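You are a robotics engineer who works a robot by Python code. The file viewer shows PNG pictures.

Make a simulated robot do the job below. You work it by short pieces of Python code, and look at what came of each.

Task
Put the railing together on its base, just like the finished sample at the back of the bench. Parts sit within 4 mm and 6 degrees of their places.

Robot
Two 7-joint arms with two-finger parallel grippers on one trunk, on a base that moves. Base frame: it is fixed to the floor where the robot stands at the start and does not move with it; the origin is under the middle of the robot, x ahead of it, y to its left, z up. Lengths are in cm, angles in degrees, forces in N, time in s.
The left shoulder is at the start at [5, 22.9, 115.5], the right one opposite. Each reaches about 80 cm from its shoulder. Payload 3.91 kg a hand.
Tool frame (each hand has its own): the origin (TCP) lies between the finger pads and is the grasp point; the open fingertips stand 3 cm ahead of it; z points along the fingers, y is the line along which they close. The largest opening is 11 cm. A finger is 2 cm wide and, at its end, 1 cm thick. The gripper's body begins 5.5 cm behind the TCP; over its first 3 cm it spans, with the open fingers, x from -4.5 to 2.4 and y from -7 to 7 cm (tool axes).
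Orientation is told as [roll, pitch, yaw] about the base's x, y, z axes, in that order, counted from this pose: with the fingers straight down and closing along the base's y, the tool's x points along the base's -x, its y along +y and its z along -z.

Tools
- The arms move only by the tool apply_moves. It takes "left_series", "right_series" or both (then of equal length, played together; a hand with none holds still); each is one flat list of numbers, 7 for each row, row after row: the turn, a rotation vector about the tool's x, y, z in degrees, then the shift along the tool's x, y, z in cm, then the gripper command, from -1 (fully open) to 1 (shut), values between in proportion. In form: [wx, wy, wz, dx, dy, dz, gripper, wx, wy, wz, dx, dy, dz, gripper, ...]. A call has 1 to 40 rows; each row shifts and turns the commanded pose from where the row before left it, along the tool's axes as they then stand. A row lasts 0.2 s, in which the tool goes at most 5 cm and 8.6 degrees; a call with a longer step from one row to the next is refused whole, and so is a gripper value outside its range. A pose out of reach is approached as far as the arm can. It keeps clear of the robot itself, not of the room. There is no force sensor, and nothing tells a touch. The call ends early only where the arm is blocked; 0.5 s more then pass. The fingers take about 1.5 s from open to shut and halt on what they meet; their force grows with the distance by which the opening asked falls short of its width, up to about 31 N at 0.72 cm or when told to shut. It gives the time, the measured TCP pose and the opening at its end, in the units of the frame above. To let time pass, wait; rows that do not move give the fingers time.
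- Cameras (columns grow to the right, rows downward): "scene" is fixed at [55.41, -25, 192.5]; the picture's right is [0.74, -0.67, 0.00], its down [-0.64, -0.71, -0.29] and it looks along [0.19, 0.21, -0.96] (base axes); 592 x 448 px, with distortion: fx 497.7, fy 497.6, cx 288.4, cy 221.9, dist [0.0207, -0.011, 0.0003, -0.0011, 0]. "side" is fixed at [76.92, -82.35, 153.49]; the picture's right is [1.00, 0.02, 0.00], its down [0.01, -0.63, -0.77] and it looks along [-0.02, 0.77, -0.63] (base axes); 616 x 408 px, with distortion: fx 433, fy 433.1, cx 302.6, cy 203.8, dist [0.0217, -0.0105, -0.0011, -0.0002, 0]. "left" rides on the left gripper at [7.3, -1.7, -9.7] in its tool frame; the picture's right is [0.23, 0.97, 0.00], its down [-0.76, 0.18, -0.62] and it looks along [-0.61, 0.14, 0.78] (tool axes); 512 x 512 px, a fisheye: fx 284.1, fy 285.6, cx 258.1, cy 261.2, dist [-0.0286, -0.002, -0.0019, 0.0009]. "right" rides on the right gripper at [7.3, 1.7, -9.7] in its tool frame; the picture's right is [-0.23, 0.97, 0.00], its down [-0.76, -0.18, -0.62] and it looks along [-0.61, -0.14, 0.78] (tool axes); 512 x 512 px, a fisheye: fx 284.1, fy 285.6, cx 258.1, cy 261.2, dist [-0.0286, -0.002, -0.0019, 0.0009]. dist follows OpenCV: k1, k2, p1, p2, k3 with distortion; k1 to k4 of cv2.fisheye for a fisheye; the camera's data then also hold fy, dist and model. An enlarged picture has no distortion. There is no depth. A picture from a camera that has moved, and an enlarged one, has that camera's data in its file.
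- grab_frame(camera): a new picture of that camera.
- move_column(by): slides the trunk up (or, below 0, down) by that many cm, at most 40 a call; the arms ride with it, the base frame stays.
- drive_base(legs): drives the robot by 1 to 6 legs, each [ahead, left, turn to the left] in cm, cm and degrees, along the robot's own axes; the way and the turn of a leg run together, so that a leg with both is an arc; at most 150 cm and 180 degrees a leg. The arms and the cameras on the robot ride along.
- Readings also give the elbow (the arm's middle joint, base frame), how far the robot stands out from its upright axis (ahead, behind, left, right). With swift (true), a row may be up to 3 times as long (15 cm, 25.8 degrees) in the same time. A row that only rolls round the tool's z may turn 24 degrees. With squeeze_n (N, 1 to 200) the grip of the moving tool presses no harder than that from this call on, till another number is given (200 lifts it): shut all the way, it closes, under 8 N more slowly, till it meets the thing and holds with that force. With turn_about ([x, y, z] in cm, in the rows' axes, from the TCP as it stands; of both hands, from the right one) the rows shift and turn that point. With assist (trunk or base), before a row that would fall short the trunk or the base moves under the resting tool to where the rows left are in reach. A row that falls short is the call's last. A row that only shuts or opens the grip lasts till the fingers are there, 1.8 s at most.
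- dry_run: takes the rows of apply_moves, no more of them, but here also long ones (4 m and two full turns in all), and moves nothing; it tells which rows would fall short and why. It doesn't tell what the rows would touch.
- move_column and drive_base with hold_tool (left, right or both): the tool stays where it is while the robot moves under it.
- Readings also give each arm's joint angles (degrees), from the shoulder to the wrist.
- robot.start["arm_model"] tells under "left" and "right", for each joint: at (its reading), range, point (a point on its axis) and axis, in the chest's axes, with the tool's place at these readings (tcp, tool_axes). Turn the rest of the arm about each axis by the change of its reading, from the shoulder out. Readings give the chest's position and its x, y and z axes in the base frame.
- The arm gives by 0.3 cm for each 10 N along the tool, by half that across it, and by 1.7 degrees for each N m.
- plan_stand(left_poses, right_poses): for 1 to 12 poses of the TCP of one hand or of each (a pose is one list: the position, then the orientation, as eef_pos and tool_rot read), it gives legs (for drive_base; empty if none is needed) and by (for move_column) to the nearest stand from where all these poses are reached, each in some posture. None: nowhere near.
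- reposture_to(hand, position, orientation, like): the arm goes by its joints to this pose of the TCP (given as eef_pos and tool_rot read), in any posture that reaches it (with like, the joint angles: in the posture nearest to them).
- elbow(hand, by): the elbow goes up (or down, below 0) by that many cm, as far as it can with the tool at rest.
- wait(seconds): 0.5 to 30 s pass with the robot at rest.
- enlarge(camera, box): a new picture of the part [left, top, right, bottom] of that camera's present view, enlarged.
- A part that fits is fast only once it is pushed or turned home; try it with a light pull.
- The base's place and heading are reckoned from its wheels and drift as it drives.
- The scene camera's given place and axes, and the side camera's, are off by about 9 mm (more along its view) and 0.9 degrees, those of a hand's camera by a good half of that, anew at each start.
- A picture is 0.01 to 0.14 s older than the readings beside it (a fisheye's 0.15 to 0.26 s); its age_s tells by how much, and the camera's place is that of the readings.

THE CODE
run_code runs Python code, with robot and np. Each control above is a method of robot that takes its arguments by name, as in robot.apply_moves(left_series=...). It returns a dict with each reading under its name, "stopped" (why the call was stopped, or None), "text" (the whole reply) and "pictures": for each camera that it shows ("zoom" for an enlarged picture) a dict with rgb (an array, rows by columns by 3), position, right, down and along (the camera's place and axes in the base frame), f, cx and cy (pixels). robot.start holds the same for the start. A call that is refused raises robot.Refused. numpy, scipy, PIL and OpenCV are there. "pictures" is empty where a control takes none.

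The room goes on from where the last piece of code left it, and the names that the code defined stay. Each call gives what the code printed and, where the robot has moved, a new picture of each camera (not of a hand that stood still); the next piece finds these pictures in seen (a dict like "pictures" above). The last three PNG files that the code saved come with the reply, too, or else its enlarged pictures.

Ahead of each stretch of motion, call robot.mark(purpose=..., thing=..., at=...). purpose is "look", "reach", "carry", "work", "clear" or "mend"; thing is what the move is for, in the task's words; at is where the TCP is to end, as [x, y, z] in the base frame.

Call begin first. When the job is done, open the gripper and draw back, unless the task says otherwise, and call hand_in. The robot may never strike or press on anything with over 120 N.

Request:
begin()

```text
The code runs in /workdir/runs/start0.
time: 0.0
left_eef_pos: [35.63, 21.62, 108.54]
left_tool_rot: [0.0, 0.1, 0.0]
left_gripper_width: 10.97
left_joint angles: [92.2, 55.4, -67.4, 122.4, 104.8, -109.7, 69.9]
left_elbow: [24.32, 47.48, 116.98]
right_eef_pos: [39.76, -12.57, 111.29]
right_tool_rot: [0.0, 0.0, 0.1]
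right_gripper_width: 11.0
right_joint angles: [92.7, 33.6, -65.0, 107.9, -79.0, 114.3, -102.8]
right_elbow: [31.98, -38.33, 117.37]
trunk travel left (down, up): [-37.5, 12.8]
robot x, y, heading: [0.32, 0.26, -0.1]
stands out: [44.2, 29.5, 54.0, 45.3]
chest position: [-0.09, 0.01, 115.52]
chest axes: [[1.0, 0.0, 0.0], [0.0, 1.0, 0.0], [0.0, 0.0, 1.0]]
at 0 s; pictures: scene, right, left, side
```

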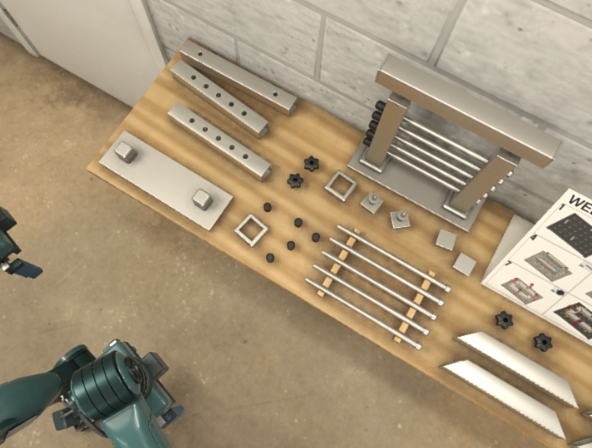

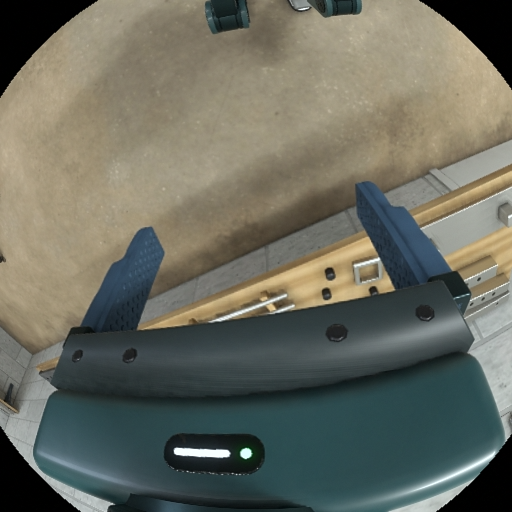

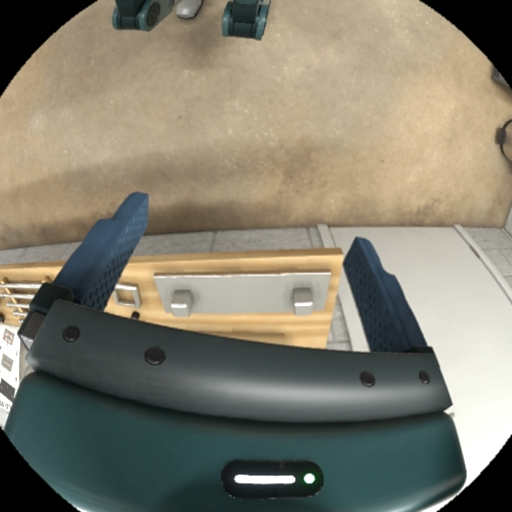

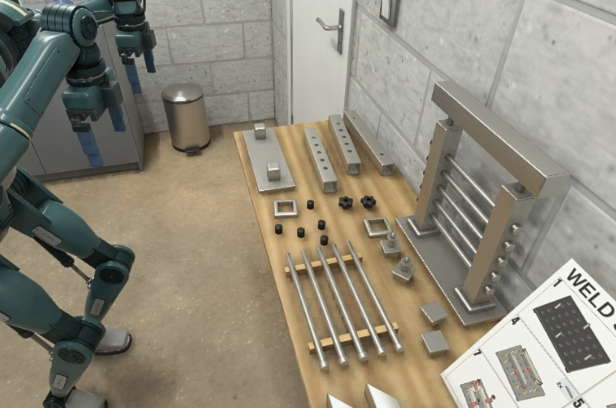

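```python
import numpy as np, cv2
from PIL import Image
print(robot.start.keys())
print(robot.start['arm_model'])
for k,v in robot.start['pictures'].items():
    print(k,{a:b for a,b in v.items() if a!='rgb'})
def zoom(cam,box,name=None):
    r=robot.enlarge(camera=cam,box=box)
    p=r['pictures']['zoom']
    if name: Image.fromarray(p['rgb']).save(name)
    return p
z1=zoom('scene',[340,40,570,240],'a.png')
z2=zoom('side',[380,60,600,340],'b.png')
z3=zoom('scene',[80,20,320,240],'c.png')
print({a:b for a,b in z1.items() if a!='rgb'}, z1['rgb'].shape)
```

```text
dict_keys(['stopped', 'text', 'time', 'left_eef_pos', 'left_tool_rot', 'left_gripper_width', 'left_joint angles', 'left_elbow', 'right_eef_pos', 'right_tool_rot', 'right_gripper_width', 'right_joint angles', 'right_elbow', 'trunk travel left (down, up)', 'robot x, y, heading', 'stands out', 'chest position', 'chest axes', 'pictures', 'arm_model'])
{'left': {'at': [92.21, 55.35, -67.38, 122.38, 104.78, -109.72, 69.87], 'range': [[-66.0, 170.0], [-23.0, 147.0], [-147.0, 147.0], [2.0, 144.0], [-164.0, 164.0], [-115.0, 115.0], [-172.0, 172.0]], 'point': [[5.0, 16.46, 0.0], [5.0, 22.9, 0.0], [10.28, 30.55, 0.2], [24.1, 47.35, 1.51], [28.97, 39.7, 5.23], [35.58, 21.67, 12.12], [35.58, 21.67, 6.62]], 'axis': [[0.0, -1.0, 0.0], [-0.0386, 0.0, 0.9993], [-0.5681, -0.8227, -0.022], [0.3519, -0.2187, -0.9101], [-0.3241, 0.8837, -0.3376], [-0.9389, -0.3443, 0.0001], [0.0, 0.0002, 1.0]], 'slides': [False, False, False, False, False, False, False], 'tcp': [35.58, 21.67, -6.88], 'tool_axes': [[-1.0, -0.0001, 0.0], [-0.0001, 1.0, -0.0002], [0.0, -0.0002, -1.0]]}, 'right': {'at': [92.68, 33.65, -65.04, 107.9, -78.95, 114.31, -102.83], 'range': [[-66.0, 170.0], [-23.0, 147.0], [-147.0, 147.0], [2.0, 144.0], [-164.0, 164.0], [-115.0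, 115.0], [-172.0, 172.0]], 'point': [[5.0, -16.46, 0.0], [5.0, -22.9, 0.0], [12.73, -28.05, 0.36], [31.74, -38.57, 2.1], [35.57, -30.63, 6.4], [39.72, -12.5, 14.79], [39.71, -12.5, 9.29]], 'axis': [[0.0, -1.0, 0.0], [0.0468, 0.0, -0.9989], [0.8316, -0.5541, 0.039], [-0.276, -0.3513, 0.8947], [0.2032, 0.8885, 0.4115], [-0.9749, 0.2225, 0.0008], [-0.0009, 0.0001, -1.0]], 'slides': [False, False, False, False, False, False, False], 'tcp': [39.7, -12.5, -4.21], 'tool_axes': [[-1.0, 0.0006, 0.0009], [0.0006, 1.0, 0.0001], [-0.0009, 0.0001, -1.0]]}}
scene {'position': array([ 55.41, -25.  , 192.5 ]), 'right': array([ 0.7393, -0.6733,  0.    ]), 'down': array([-0.6446, -0.7078, -0.2888]), 'along': array([ 0.1944,  0.2135, -0.9574]), 'f': 497.7, 'cx': 288.4, 'cy': 221.9, 'fy': 497.6, 'dist': array([ 0.0207, -0.011 ,  0.0003, -0.0011,  0.    ]), 'model': 'radial', 'age_s': 0.075}
right {'position': array([ 32.37, -10.83, 121.09]), 'right': array([2.275e-01, 9.738e-01, 2.000e-04]), 'down': array([ 0.7621, -0.1782,  0.6224]), 'along': array([ 0.6062, -0.1414, -0.7827]), 'f': 284.1, 'cx': 258.1, 'cy': 261.2, 'fy': 285.6, 'dist': array([-0.0286, -0.002 , -0.0019,  0.0009]), 'model': 'fisheye', 'age_s': 0.236}
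left {'position': array([ 28.32,  20.04, 118.42]), 'right': array([-2.262e-01,  9.741e-01,  9.000e-04]), 'down': array([0.7623, 0.1764, 0.6227]), 'along': array([ 0.6065,  0.1415, -0.7824]), 'f': 284.1, 'cx': 258.1, 'cy': 261.2, 'fy': 285.6, 'dist': array([-0.0286, -0.002 , -0.0019,  0.0009]), 'model': 'fisheye', 'age_s': 0.258}
side {'position': array([ 76.92, -82.35, 153.49]), 'right': array([0.9998, 0.0198, 0.    ]), 'down': array([ 0.0126, -0.6348, -0.7726]), 'along': array([-0.0153,  0.7724, -0.6349]), 'f': 433.0, 'cx': 302.6, 'cy': 203.8, 'fy': 433.1, 'dist': array([ 0.0217, -0.0105, -0.0011, -0.0002,  0.    ]), 'model': 'radial', 'age_s': 0.09}
{'position': array([ 55.41, -25.  , 192.5 ]), 'right': array([ 0.7393, -0.6733,  0.    ]), 'down': array([-0.6446, -0.7078, -0.2888]), 'along': array([ 0.1944,  0.2135, -0.9574]), 'f': 1123.2, 'cx': -78.8, 'cy': 409.5, 'age_s': 0.075} (450, 592, 3)
at 0 s; pictures: a.png, b.png, c.png
```

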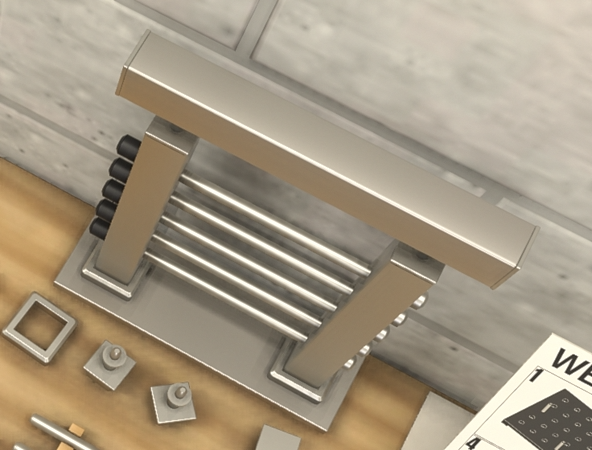

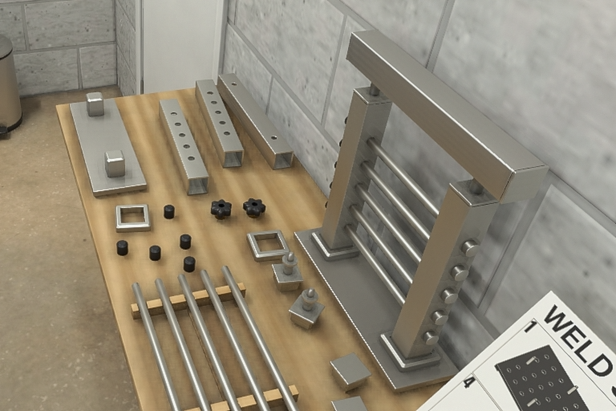

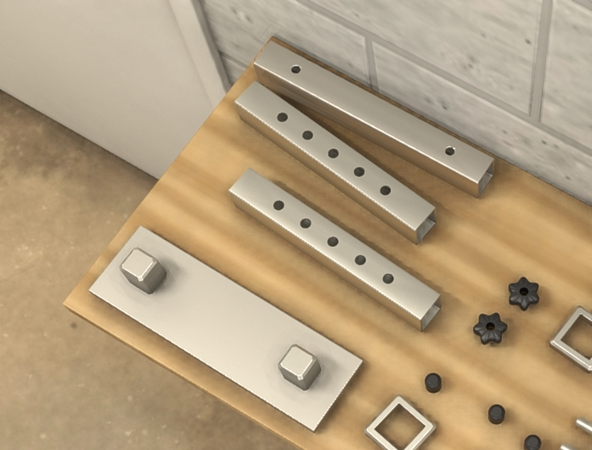

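```python
def zs(cam,box,name,scale=1.6):
    p=zoom(cam,box)
    im=Image.fromarray(p['rgb']); im=im.resize((int(im.width*scale),int(im.height*scale)),Image.LANCZOS); im.save(name)
    return p
zs('scene',[310,150,440,250],'a.png')
zs('side',[340,190,480,290],'b.png')
zs('side',[430,150,590,330],'c.png')
```

```text
at 0 s; pictures: a.png, b.png, c.png
```

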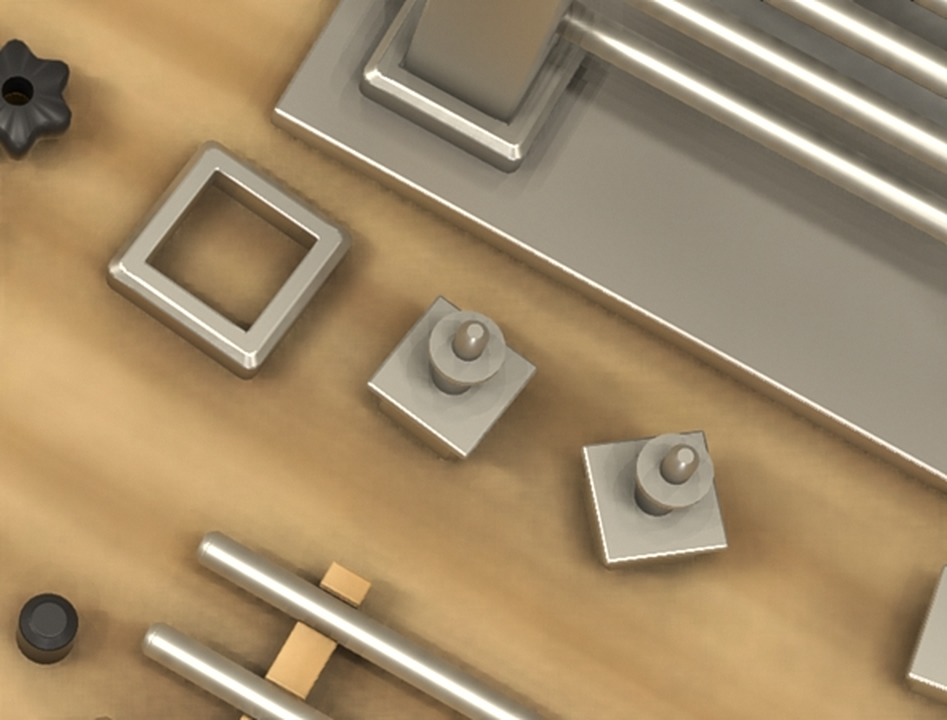

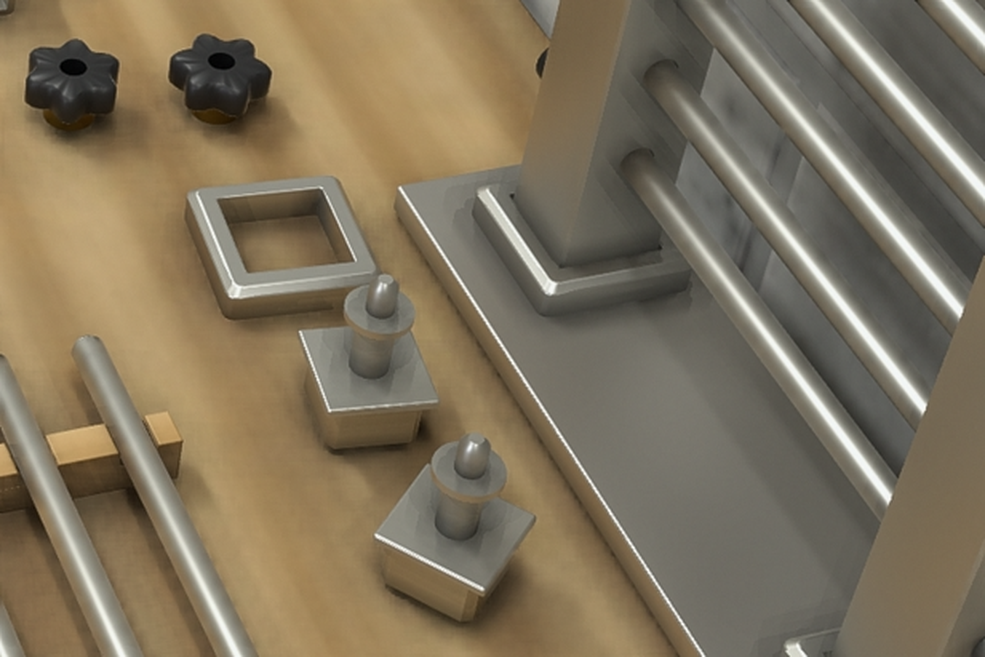

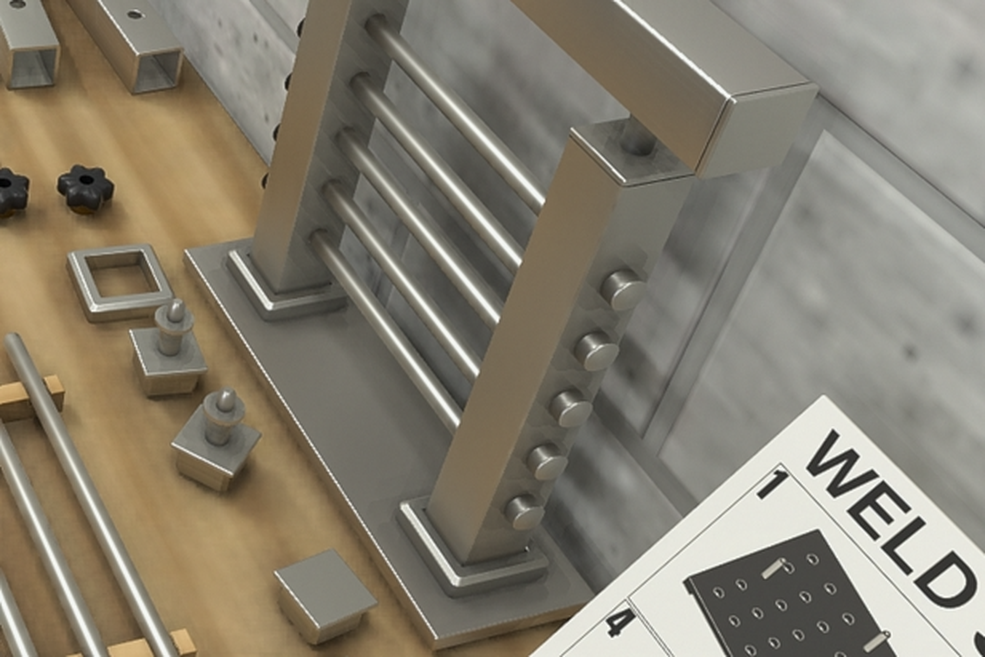

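```python
zs('scene',[290,210,480,360],'a.png')
zs('scene',[420,180,592,448],'b.png')
zs('side',[270,230,470,390],'c.png')
```

```text
at 0 s; pictures: a.png, b.png, c.png
```

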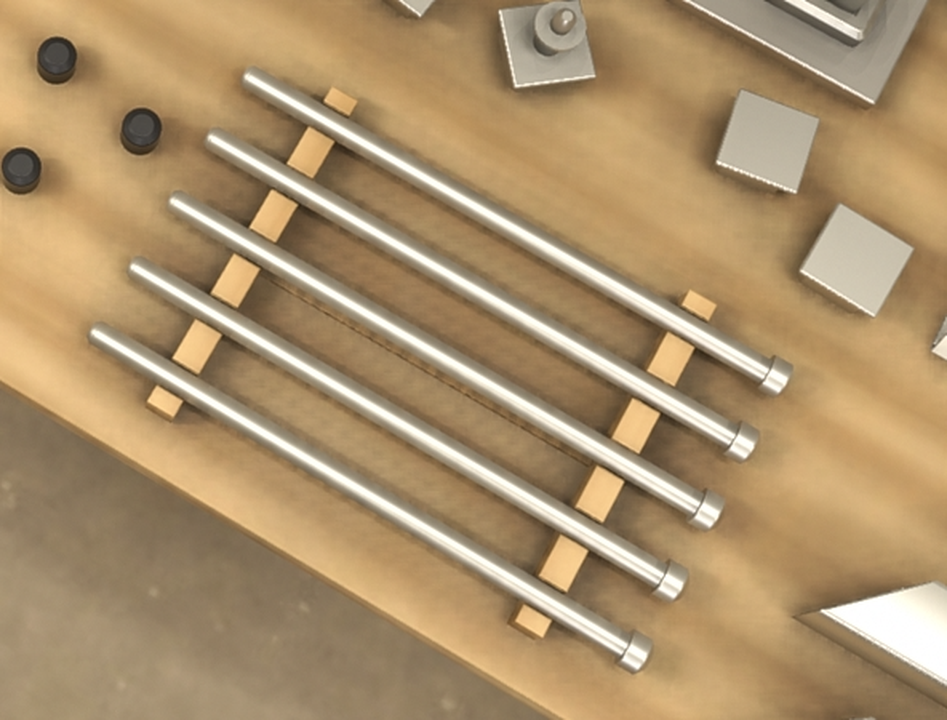

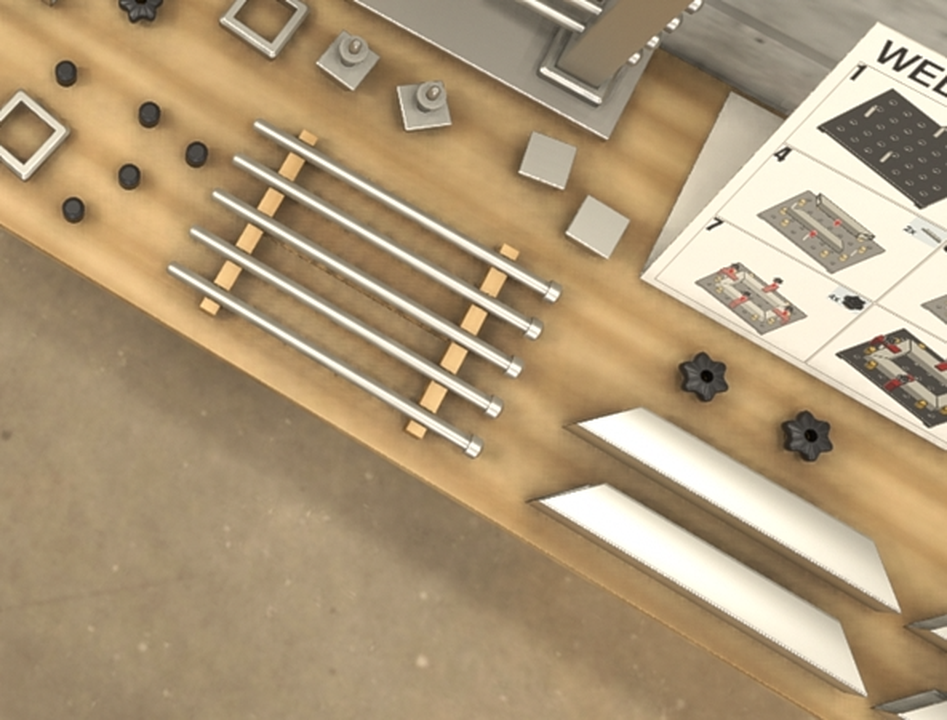

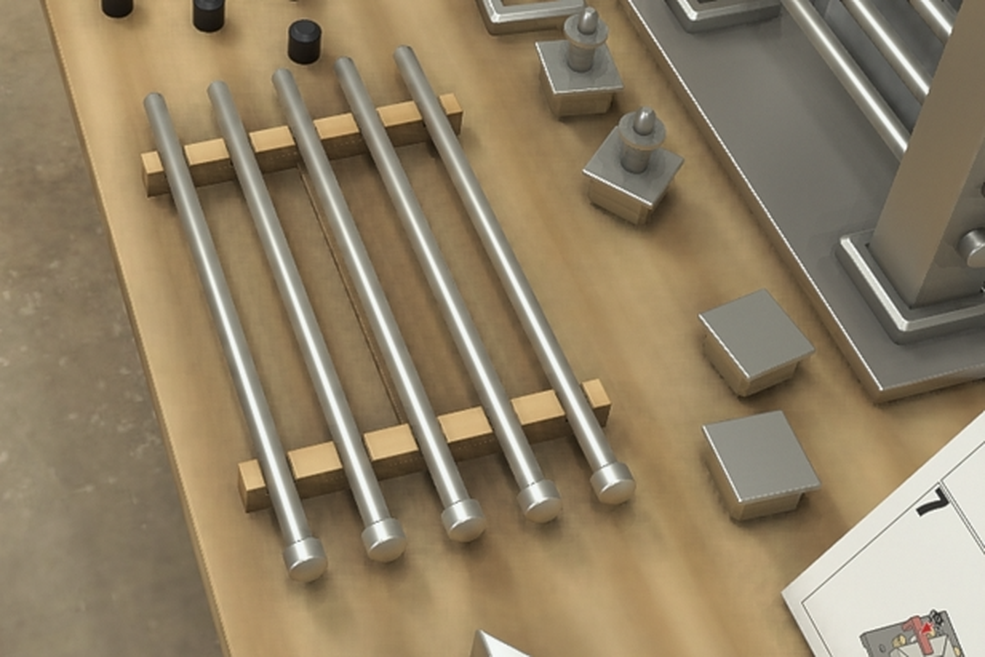

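```python
import time
zs('scene',[90,120,250,240],'a.png')
zs('side',[225,105,335,200],'b.png')
zs('side',[290,100,410,200],'c.png')
```

```text
at 0 s; pictures: a.png, b.png, c.png
```

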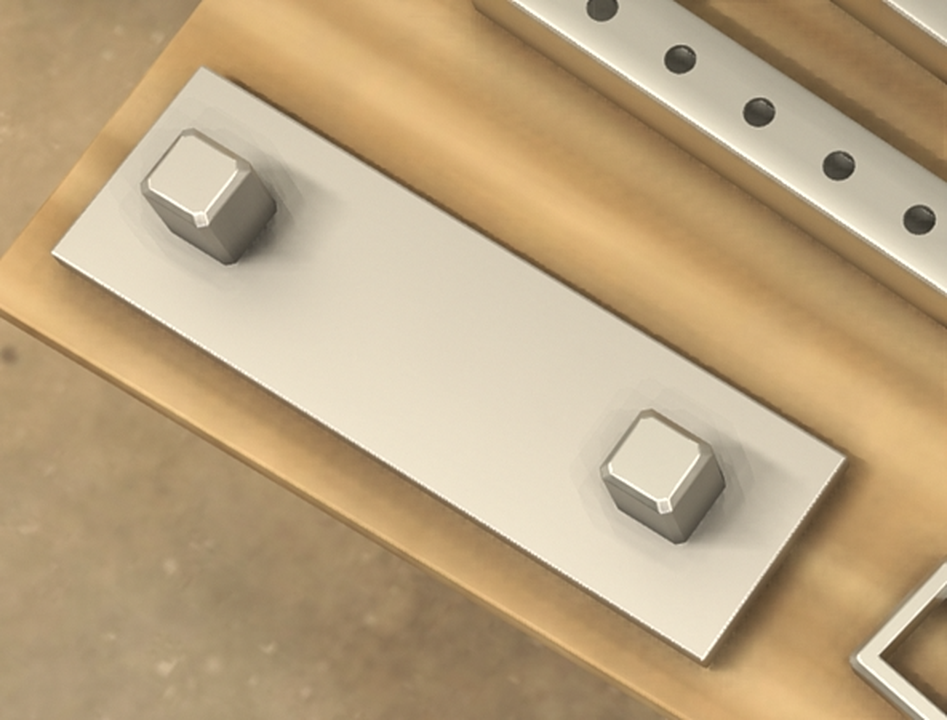

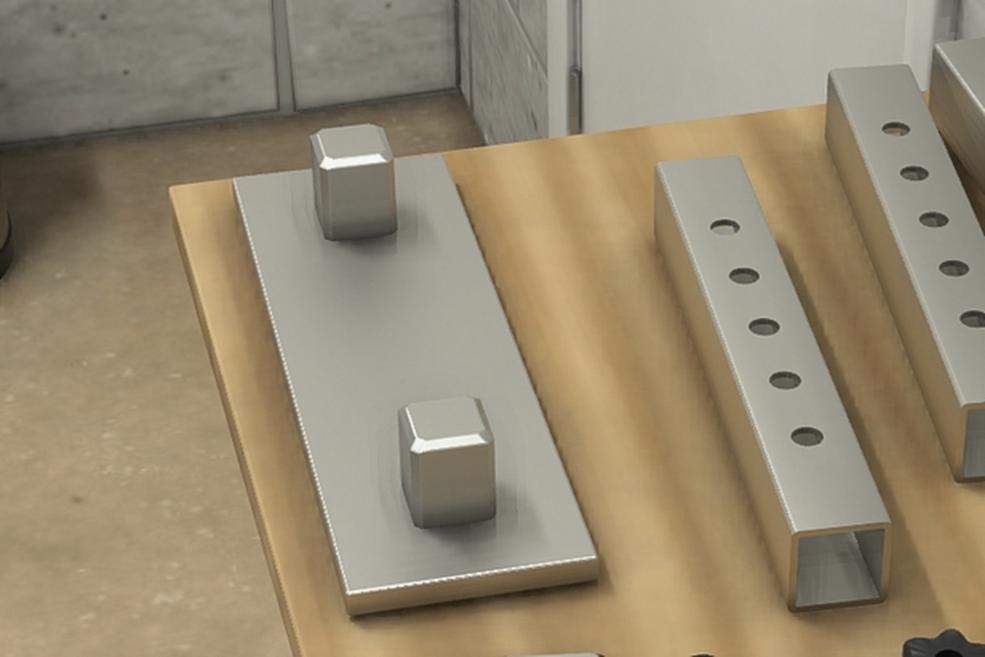

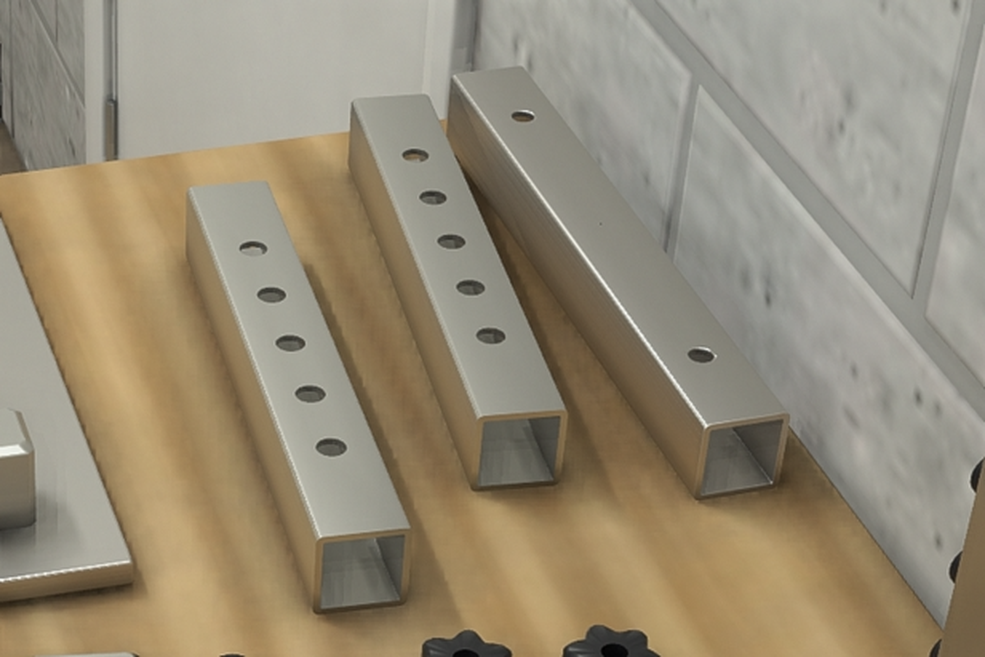

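```python
zs('scene',[225,190,335,275],'a.png')
zs('side',[260,190,345,255],'b.png')
zs('scene',[350,45,450,180],'c.png')
```

```text
at 0 s; pictures: a.png, b.png, c.png
```

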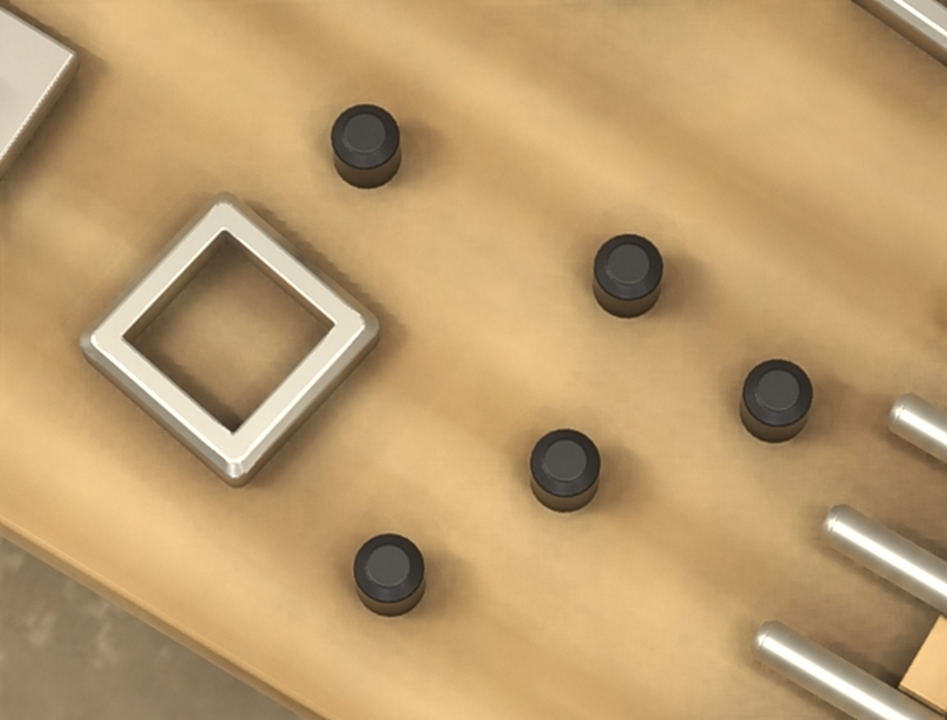

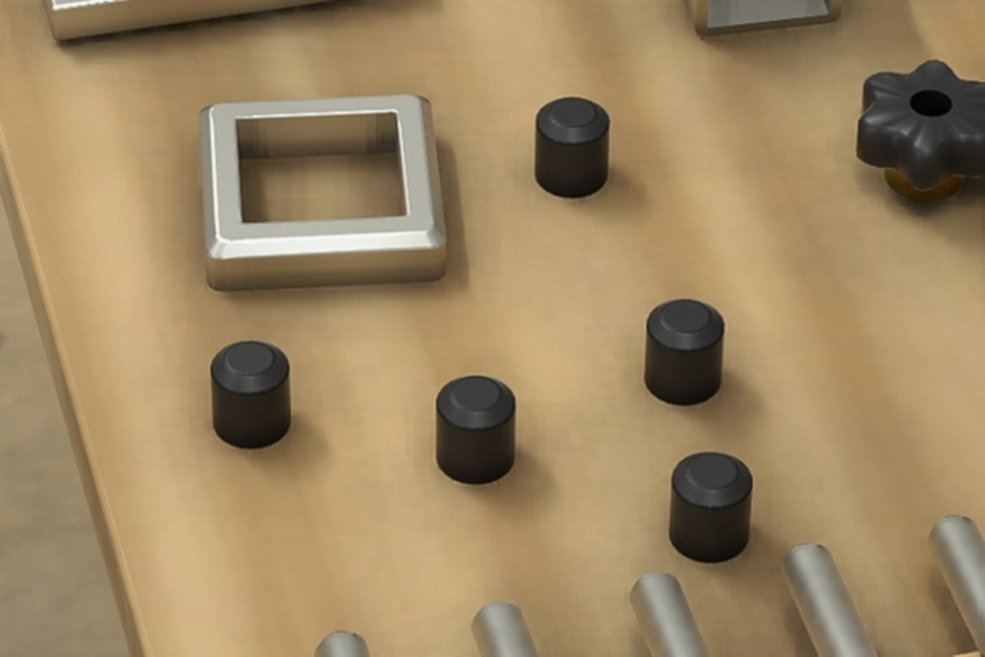

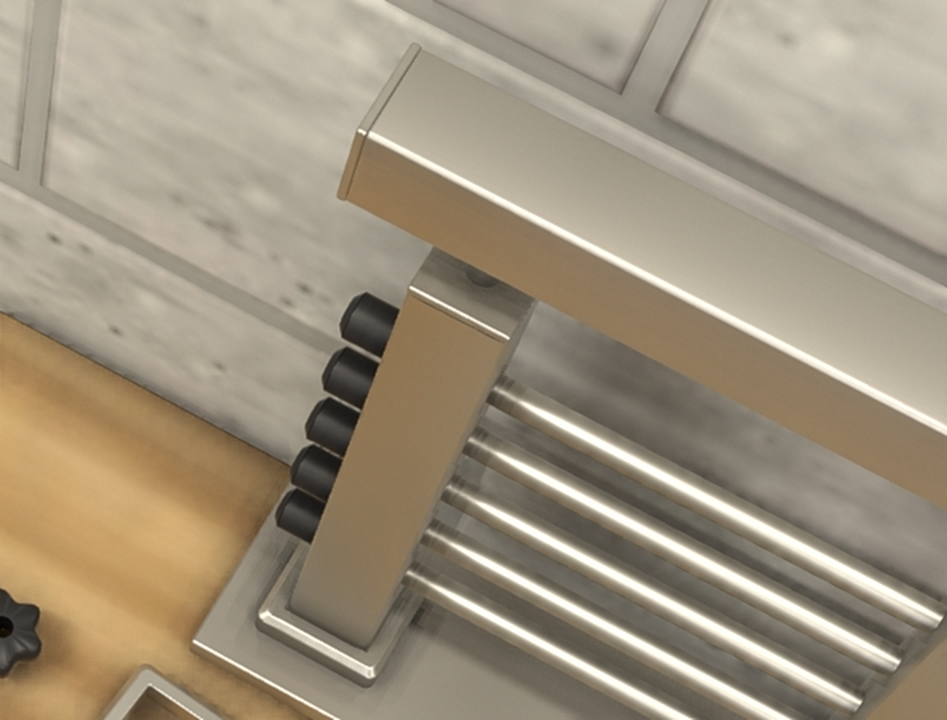

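```python
import os,pickle
open('lib.py','w').write('''
import numpy as np, cv2
from PIL import Image, ImageDraw
from scipy.spatial.transform import Rotation as Rot
from scipy.optimize import least_squares
R0=np.diag([-1.,1.,-1.])
def rpy2R(rpy): return Rot.from_euler('xyz',rpy,degrees=True).as_matrix()@R0
def R2rpy(R): return Rot.from_matrix(R@R0.T).as_euler('xyz',degrees=True)
def rv(v): return Rot.from_rotvec(np.radians(v)).as_matrix()
def Rx(a): return rv([a,0,0])
def Ry(a): return rv([0,a,0])
def Rz(a): return rv([0,0,a])
def unit(v): v=np.asarray(v,float); return v/np.linalg.norm(v,axis=-1,keepdims=True)
def ortho(R):
    u,s,vt=np.linalg.svd(R); return u@vt
''')
exec(open('lib.py').read())
np.set_printoptions(precision=3,suppress=True,linewidth=160)
CORR={c:np.zeros(6) for c in ['scene','side','left','right']}
def campose(p,corr=None):
    R=ortho(np.stack([p['right'],p['down'],p['along']],1)); t=np.array(p['position'],float)
    c=(corr or CORR)[p['cam']]
    return R@rv(c[:3]), t+R@c[3:]
def proj(p,X,corr=None):
    R,t=campose(p,corr); Y=(np.asarray(X,float)-t)@R
    x=Y[...,0]/Y[...,2]; y=Y[...,1]/Y[...,2]
    m=p.get('model')
    if m=='fisheye':
        r=np.hypot(Y[...,0],Y[...,1]); th=np.arctan2(r,Y[...,2]); k=p['dist']
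        td=th*(1+k[0]*th**2+k[1]*th**4+k[2]*th**6+k[3]*th**8)
        x=Y[...,0]/r*td; y=Y[...,1]/r*td
    elif m=='radial':
        k1,k2,p1,p2,k3=p['dist']; r2=x*x+y*y; f=1+k1*r2+k2*r2**2+k3*r2**3
        x,y=x*f+2*p1*x*y+p2*(r2+2*x*x), y*f+p1*(r2+2*y*y)+2*p2*x*y
    return np.stack([p['f']*x+p['cx'],p.get('fy',p['f'])*y+p['cy']],-1)
def ray(p,uv,corr=None):
    R,t=campose(p,corr); uv=np.asarray(uv,float)
    K=np.array([[p['f'],0,p['cx']],[0,p.get('fy',p['f']),p['cy']],[0,0,1]])
    m=p.get('model')
    if m=='fisheye':
        x=(uv[0]-p['cx'])/p['f']; y=(uv[1]-p['cy'])/p['fy']; td=np.hypot(x,y); th=td; k=p['dist']
        for i in range(20): th=td/(1+k[0]*th**2+k[1]*th**4+k[2]*th**6+k[3]*th**8)
        d=np.array([x/td*np.sin(th),y/td*np.sin(th),np.cos(th)])
    elif m=='radial':
        q=cv2.undistortPoints(uv.reshape(1,1,2),K,np.array(p['dist']))[0,0]; d=np.array([q[0],q[1],1])
    else: d=np.array([(uv[0]-p['cx'])/p['f'],(uv[1]-p['cy'])/p['f'],1])
    return t,unit(R@d)
def onz(p,uv,z,ax=2):
    t,d=ray(p,uv); return t+d*(z-t[ax])/d[ax]
def tri(*obs):
    A=np.zeros((3,3)); b=np.zeros(3); rs=[ray(p,uv) for p,uv in obs]
    for t,d in rs:
        M=np.eye(3)-np.outer(d,d); A+=M; b+=M@t
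    X=np.linalg.solve(A,b)
    return X,[round(float(np.linalg.norm(np.cross(X-t,d))),2) for t,d in rs]
def Z(cam,box):
    r=robot.enlarge(camera=cam,box=[float(b) for b in box]); p=dict(r['pictures']['zoom']); p['cam']=cam; p['box']=box
    return p
def up(p,s):
    q=dict(p); q['rgb']=cv2.resize(p['rgb'],(int(p['rgb'].shape[1]*s),int(p['rgb'].shape[0]*s)),interpolation=cv2.INTER_CUBIC)
    sx=q['rgb'].shape[1]/p['rgb'].shape[1]
    q['f']=p['f']*sx; q['cx']=(p['cx']+.5)*sx-.5; q['cy']=(p['cy']+.5)*sx-.5
    if 'fy' in p: q['fy']=p['fy']*sx
    return q
S0={k:dict(v,cam=k) for k,v in robot.start['pictures'].items()}
A1=up(Z('scene',[90,120,250,240]),1.6); B1=up(Z('side',[225,105,335,200]),1.6)
for n,a,b in [('base c1',(52,253),(234,178)),('c2',(202,67),(442,155)),('c3',(846,458),(596,557)),('c4',(703,660),(346,594)),('sp1',(193,173),(351,140)),('sp2',(654,459),(445,419)),('hole5',(919,219),(807,436)),('hole1',(602,7),(724,227))]:
    print(n,*tri((A1,a),(B1,b)))
A2=up(Z('scene',[310,150,440,250]),1.6); B2=up(Z('side',[340,190,480,290]),1.6)
for n,a,b in [('sbase',(274,110),(399,187)),('pin1',(474,330),(384,281)),('pin2',(685,455),(476,441)),('sad1',(369,384),(301,331)),('sad1b',(461,457),(328,412)),('sad1c',(535,369),(438,402))]:
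    print(n,*tri((A2,a),(B2,b)))
for k in ['scene','side']:
    for h in ['left','right']: print(k,h,proj(S0[k],robot.start[h+'_eef_pos']))
```

```text
base c1 [54.663 41.366 82.16 ] [0.27, 0.27]
c2 [64.215 44.126 81.912] [0.31, 0.31]
c3 [72.726 13.363 81.24 ] [0.18, 0.18]
c4 [63.069 10.711 81.309] [0.09, 0.09]
sp1 [60.784 38.022 86.11 ] [0.24, 0.24]
sp2 [66.611 16.855 85.424] [0.18, 0.18]
hole5 [81.116 18.226 83.822] [0.23, 0.23]
hole1 [77.683 33.882 84.209] [0.28, 0.28]
sbase [98.747  1.059 80.366] [0.24, 0.24]
pin1 [96.037 -9.832 85.602] [0.13, 0.13]
pin2 [ 98.041 -17.199  85.391] [0.12, 0.12]
sad1 [93.75  -8.262 81.59 ] [0.19, 0.19]
sad1b [ 94.285 -12.026  81.313] [0.19, 0.19]
sad1c [ 98.202 -11.532  81.387] [0.18, 0.18]
scene left [ 21.822 245.084]
scene right [159.525 381.697]
side left [146.691  77.314]
side right [111.082 138.58 ]
at 0 s; pictures: 018_zoom.png, 019_zoom.png, 020_zoom.png
```

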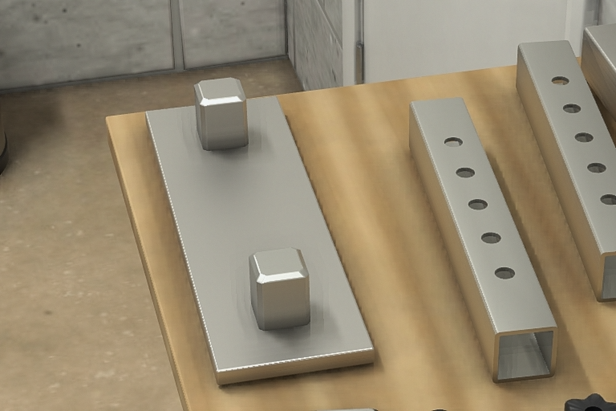

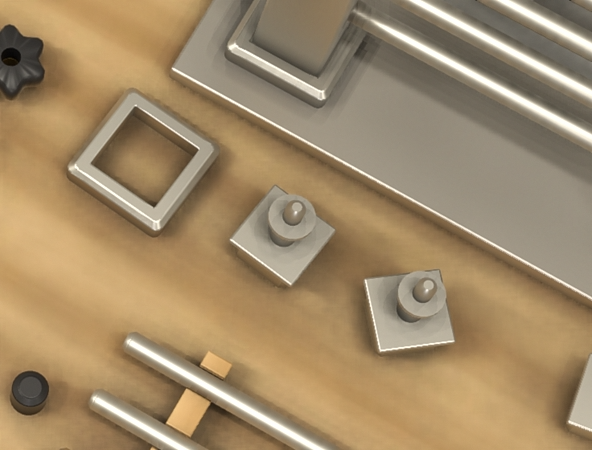

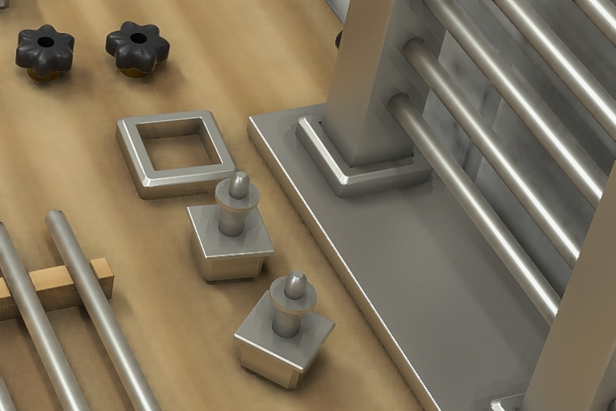

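```python
def save(p,name): Image.fromarray(p['rgb']).save(name)
L1=up(Z('left',[140,225,360,345]),1.8); save(L1,'a.png')
Rr1=up(Z('right',[270,160,500,330]),1.8); save(Rr1,'b.png')
SD1=up(Z('side',[40,0,200,180]),1.8); save(SD1,'c.png')
for p in (L1,Rr1): print({a:b for a,b in p.items() if a!='rgb'},p['rgb'].shape)
```

```text
{'position': array([ 28.32,  20.04, 118.42]), 'right': array([-0.226,  0.974,  0.001]), 'down': array([0.762, 0.176, 0.623]), 'along': array([ 0.607,  0.141, -0.782]), 'f': 1084.3335937499999, 'cx': 498.85468750000007, 'cy': 358.54609375, 'age_s': 0.258, 'cam': 'left', 'box': [140, 225, 360, 345]} (921, 921, 3)
{'position': array([ 32.37, -10.83, 121.09]), 'right': array([0.228, 0.974, 0.   ]), 'down': array([ 0.762, -0.178,  0.622]), 'along': array([ 0.606, -0.141, -0.783]), 'f': 738.95859375, 'cx': -30.900195312499996, 'cy': 529.6146484375, 'age_s': 0.236, 'cam': 'right', 'box': [270, 160, 500, 330]} (921, 921, 3)
at 0 s; pictures: a.png, b.png, c.png
```

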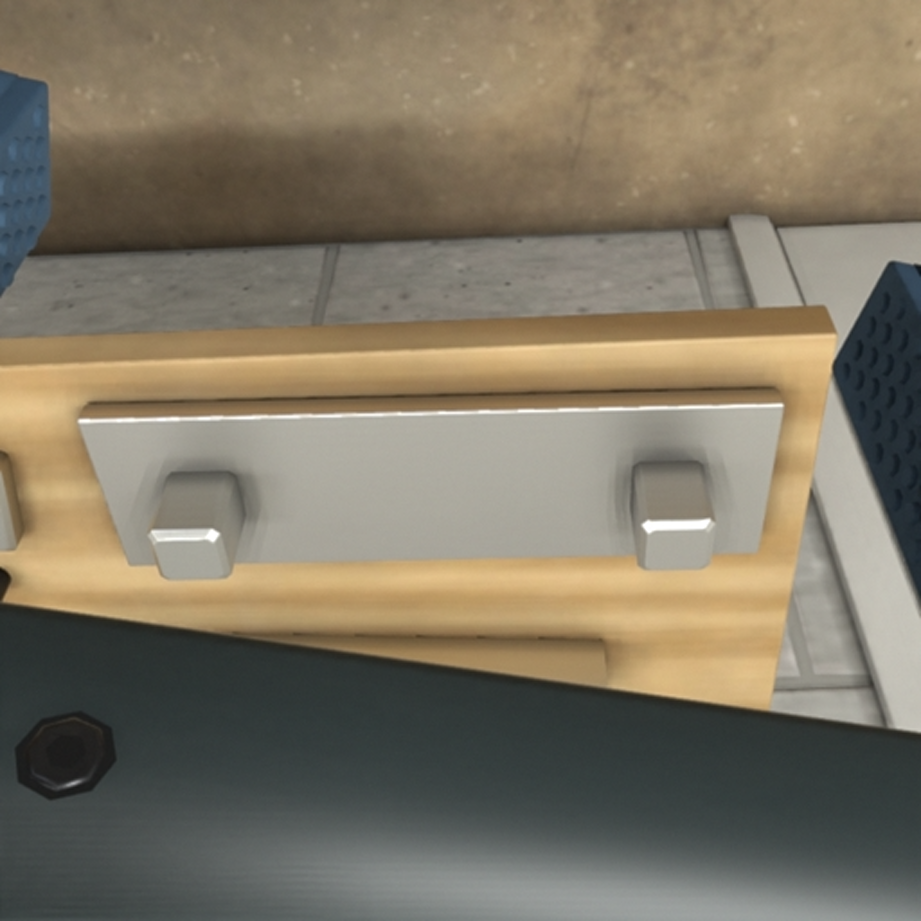

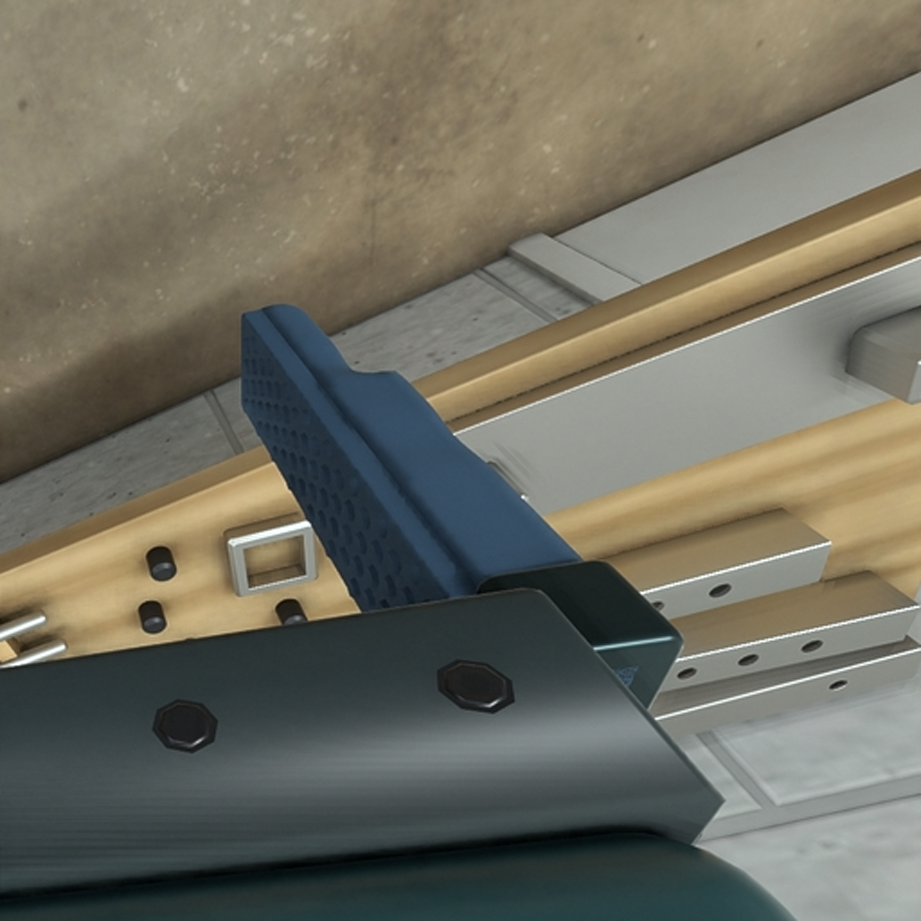

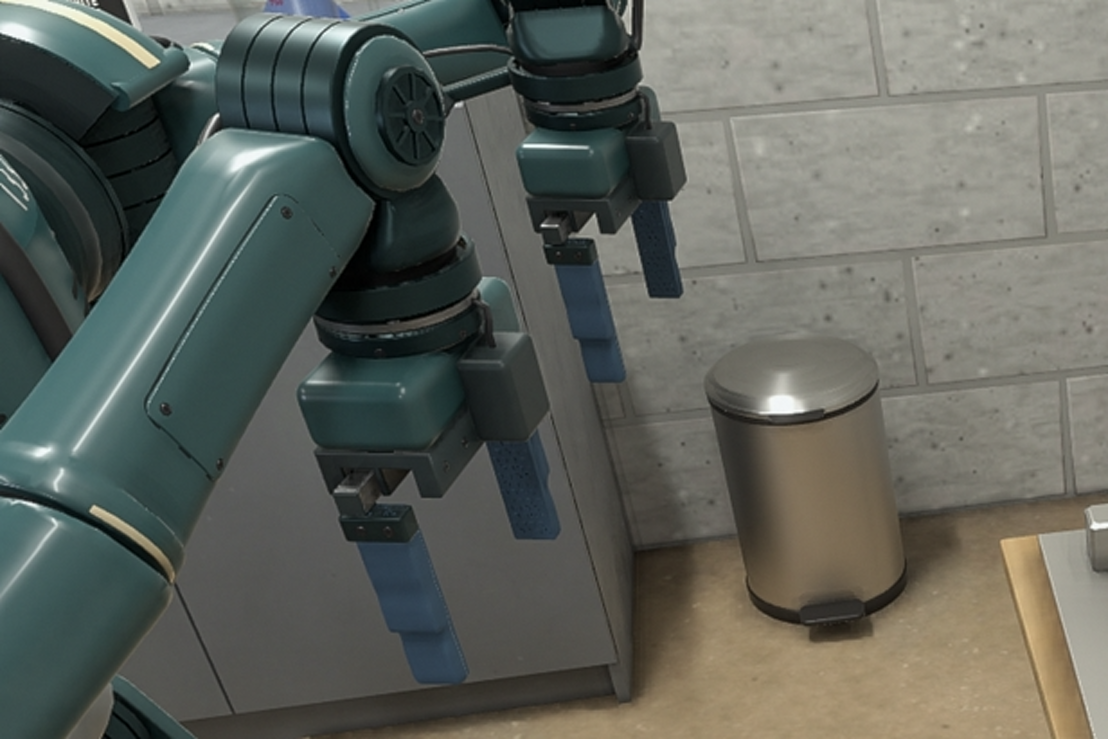

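```python
ST=robot.start
def toolT(st,h): return rpy2R(st[h+'_tool_rot']),np.array(st[h+'_eef_pos'],float)
def t2w(st,h,X):
    R,t=toolT(st,h); return np.asarray(X,float)@R.T+t
def Zat(cam,X,half,s=1.0,ref=None):
    p0=ref or cur(cam)
    c=proj(p0,X); H,W=p0['rgb'].shape[:2]
    hh=half*H/W
    b=[c[0]-half,c[1]-hh,c[0]+half,c[1]+hh]
    if b[0]<0: b[2]-=b[0]; b[0]=0
    if b[1]<0: b[3]-=b[1]; b[1]=0
    if b[2]>W: b[0]-=b[2]-W; b[2]=W
    if b[3]>H: b[1]-=b[3]-H; b[3]=H
    p=Z(cam,[round(float(x)) for x in b])
    return up(p,s) if s!=1 else p
def cur(cam):
    r=robot.grab_frame(camera=cam); return dict(r['pictures'][cam],cam=cam)
def draw(p,pts=(),lines=(),col=(255,0,0),img=None,r=3):
    im=(p['rgb'] if img is None else img).copy()
    for X in pts:
        u=proj(p,X)
        if np.all(np.abs(u)<5000): cv2.circle(im,(int(round(u[0]*16)),int(round(u[1]*16))),r*16,col,1,cv2.LINE_AA,4)
    for L in lines:
        L=np.asarray(L,float)
        if p.get('model'): L=np.concatenate([np.linspace(L[i],L[i+1],8) for i in range(len(L)-1)])
        u=proj(p,L)
        if np.all(np.abs(u)<20000): cv2.polylines(im,[np.round(u*16).astype(np.int32)],False,col,1,cv2.LINE_AA,4)
    return im
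def tile(ims,name,n=2):
    H=max(i.shape[0] for i in ims); W=max(i.shape[1] for i in ims); m=(len(ims)+n-1)//n
    o=np.zeros((H*m,W*n,3),np.uint8)
    for k,i in enumerate(ims): o[k//n*H:k//n*H+i.shape[0],k%n*W:k%n*W+i.shape[1]]=i
    Image.fromarray(o).save(name)
def fing(w,s): return np.array([[1,s*w/2,-3],[1,s*w/2,3],[-1,s*w/2,3],[-1,s*w/2,-3]])
FZ={}
for h in ['left','right']:
    for s in (-1,1):
        FZ[h,s]=Zat(h,t2w(ST,h,[0,s*5.5,1.5]),43,ref=S0[h])
tile([draw(FZ[h,s],lines=[t2w(ST,h,fing(11,s))]) for h in ['left','right'] for s in (-1,1)],'a.png')
SZ={}
for h in ['left','right']:
    SZ['side',h]=Zat('side',t2w(ST,h,[0,0,1]),50,ref=S0['side']); SZ['scene',h]=Zat('scene',t2w(ST,h,[0,0,1]),50,ref=S0['scene'])
tile([draw(SZ[c,h],lines=[t2w(ST,h,fing(11,s)) for s in (-1,1)]) for c in ['side','scene'] for h in ['left','right']],'b.png')
```

```text
at 0 s; pictures: a.png, b.png
```

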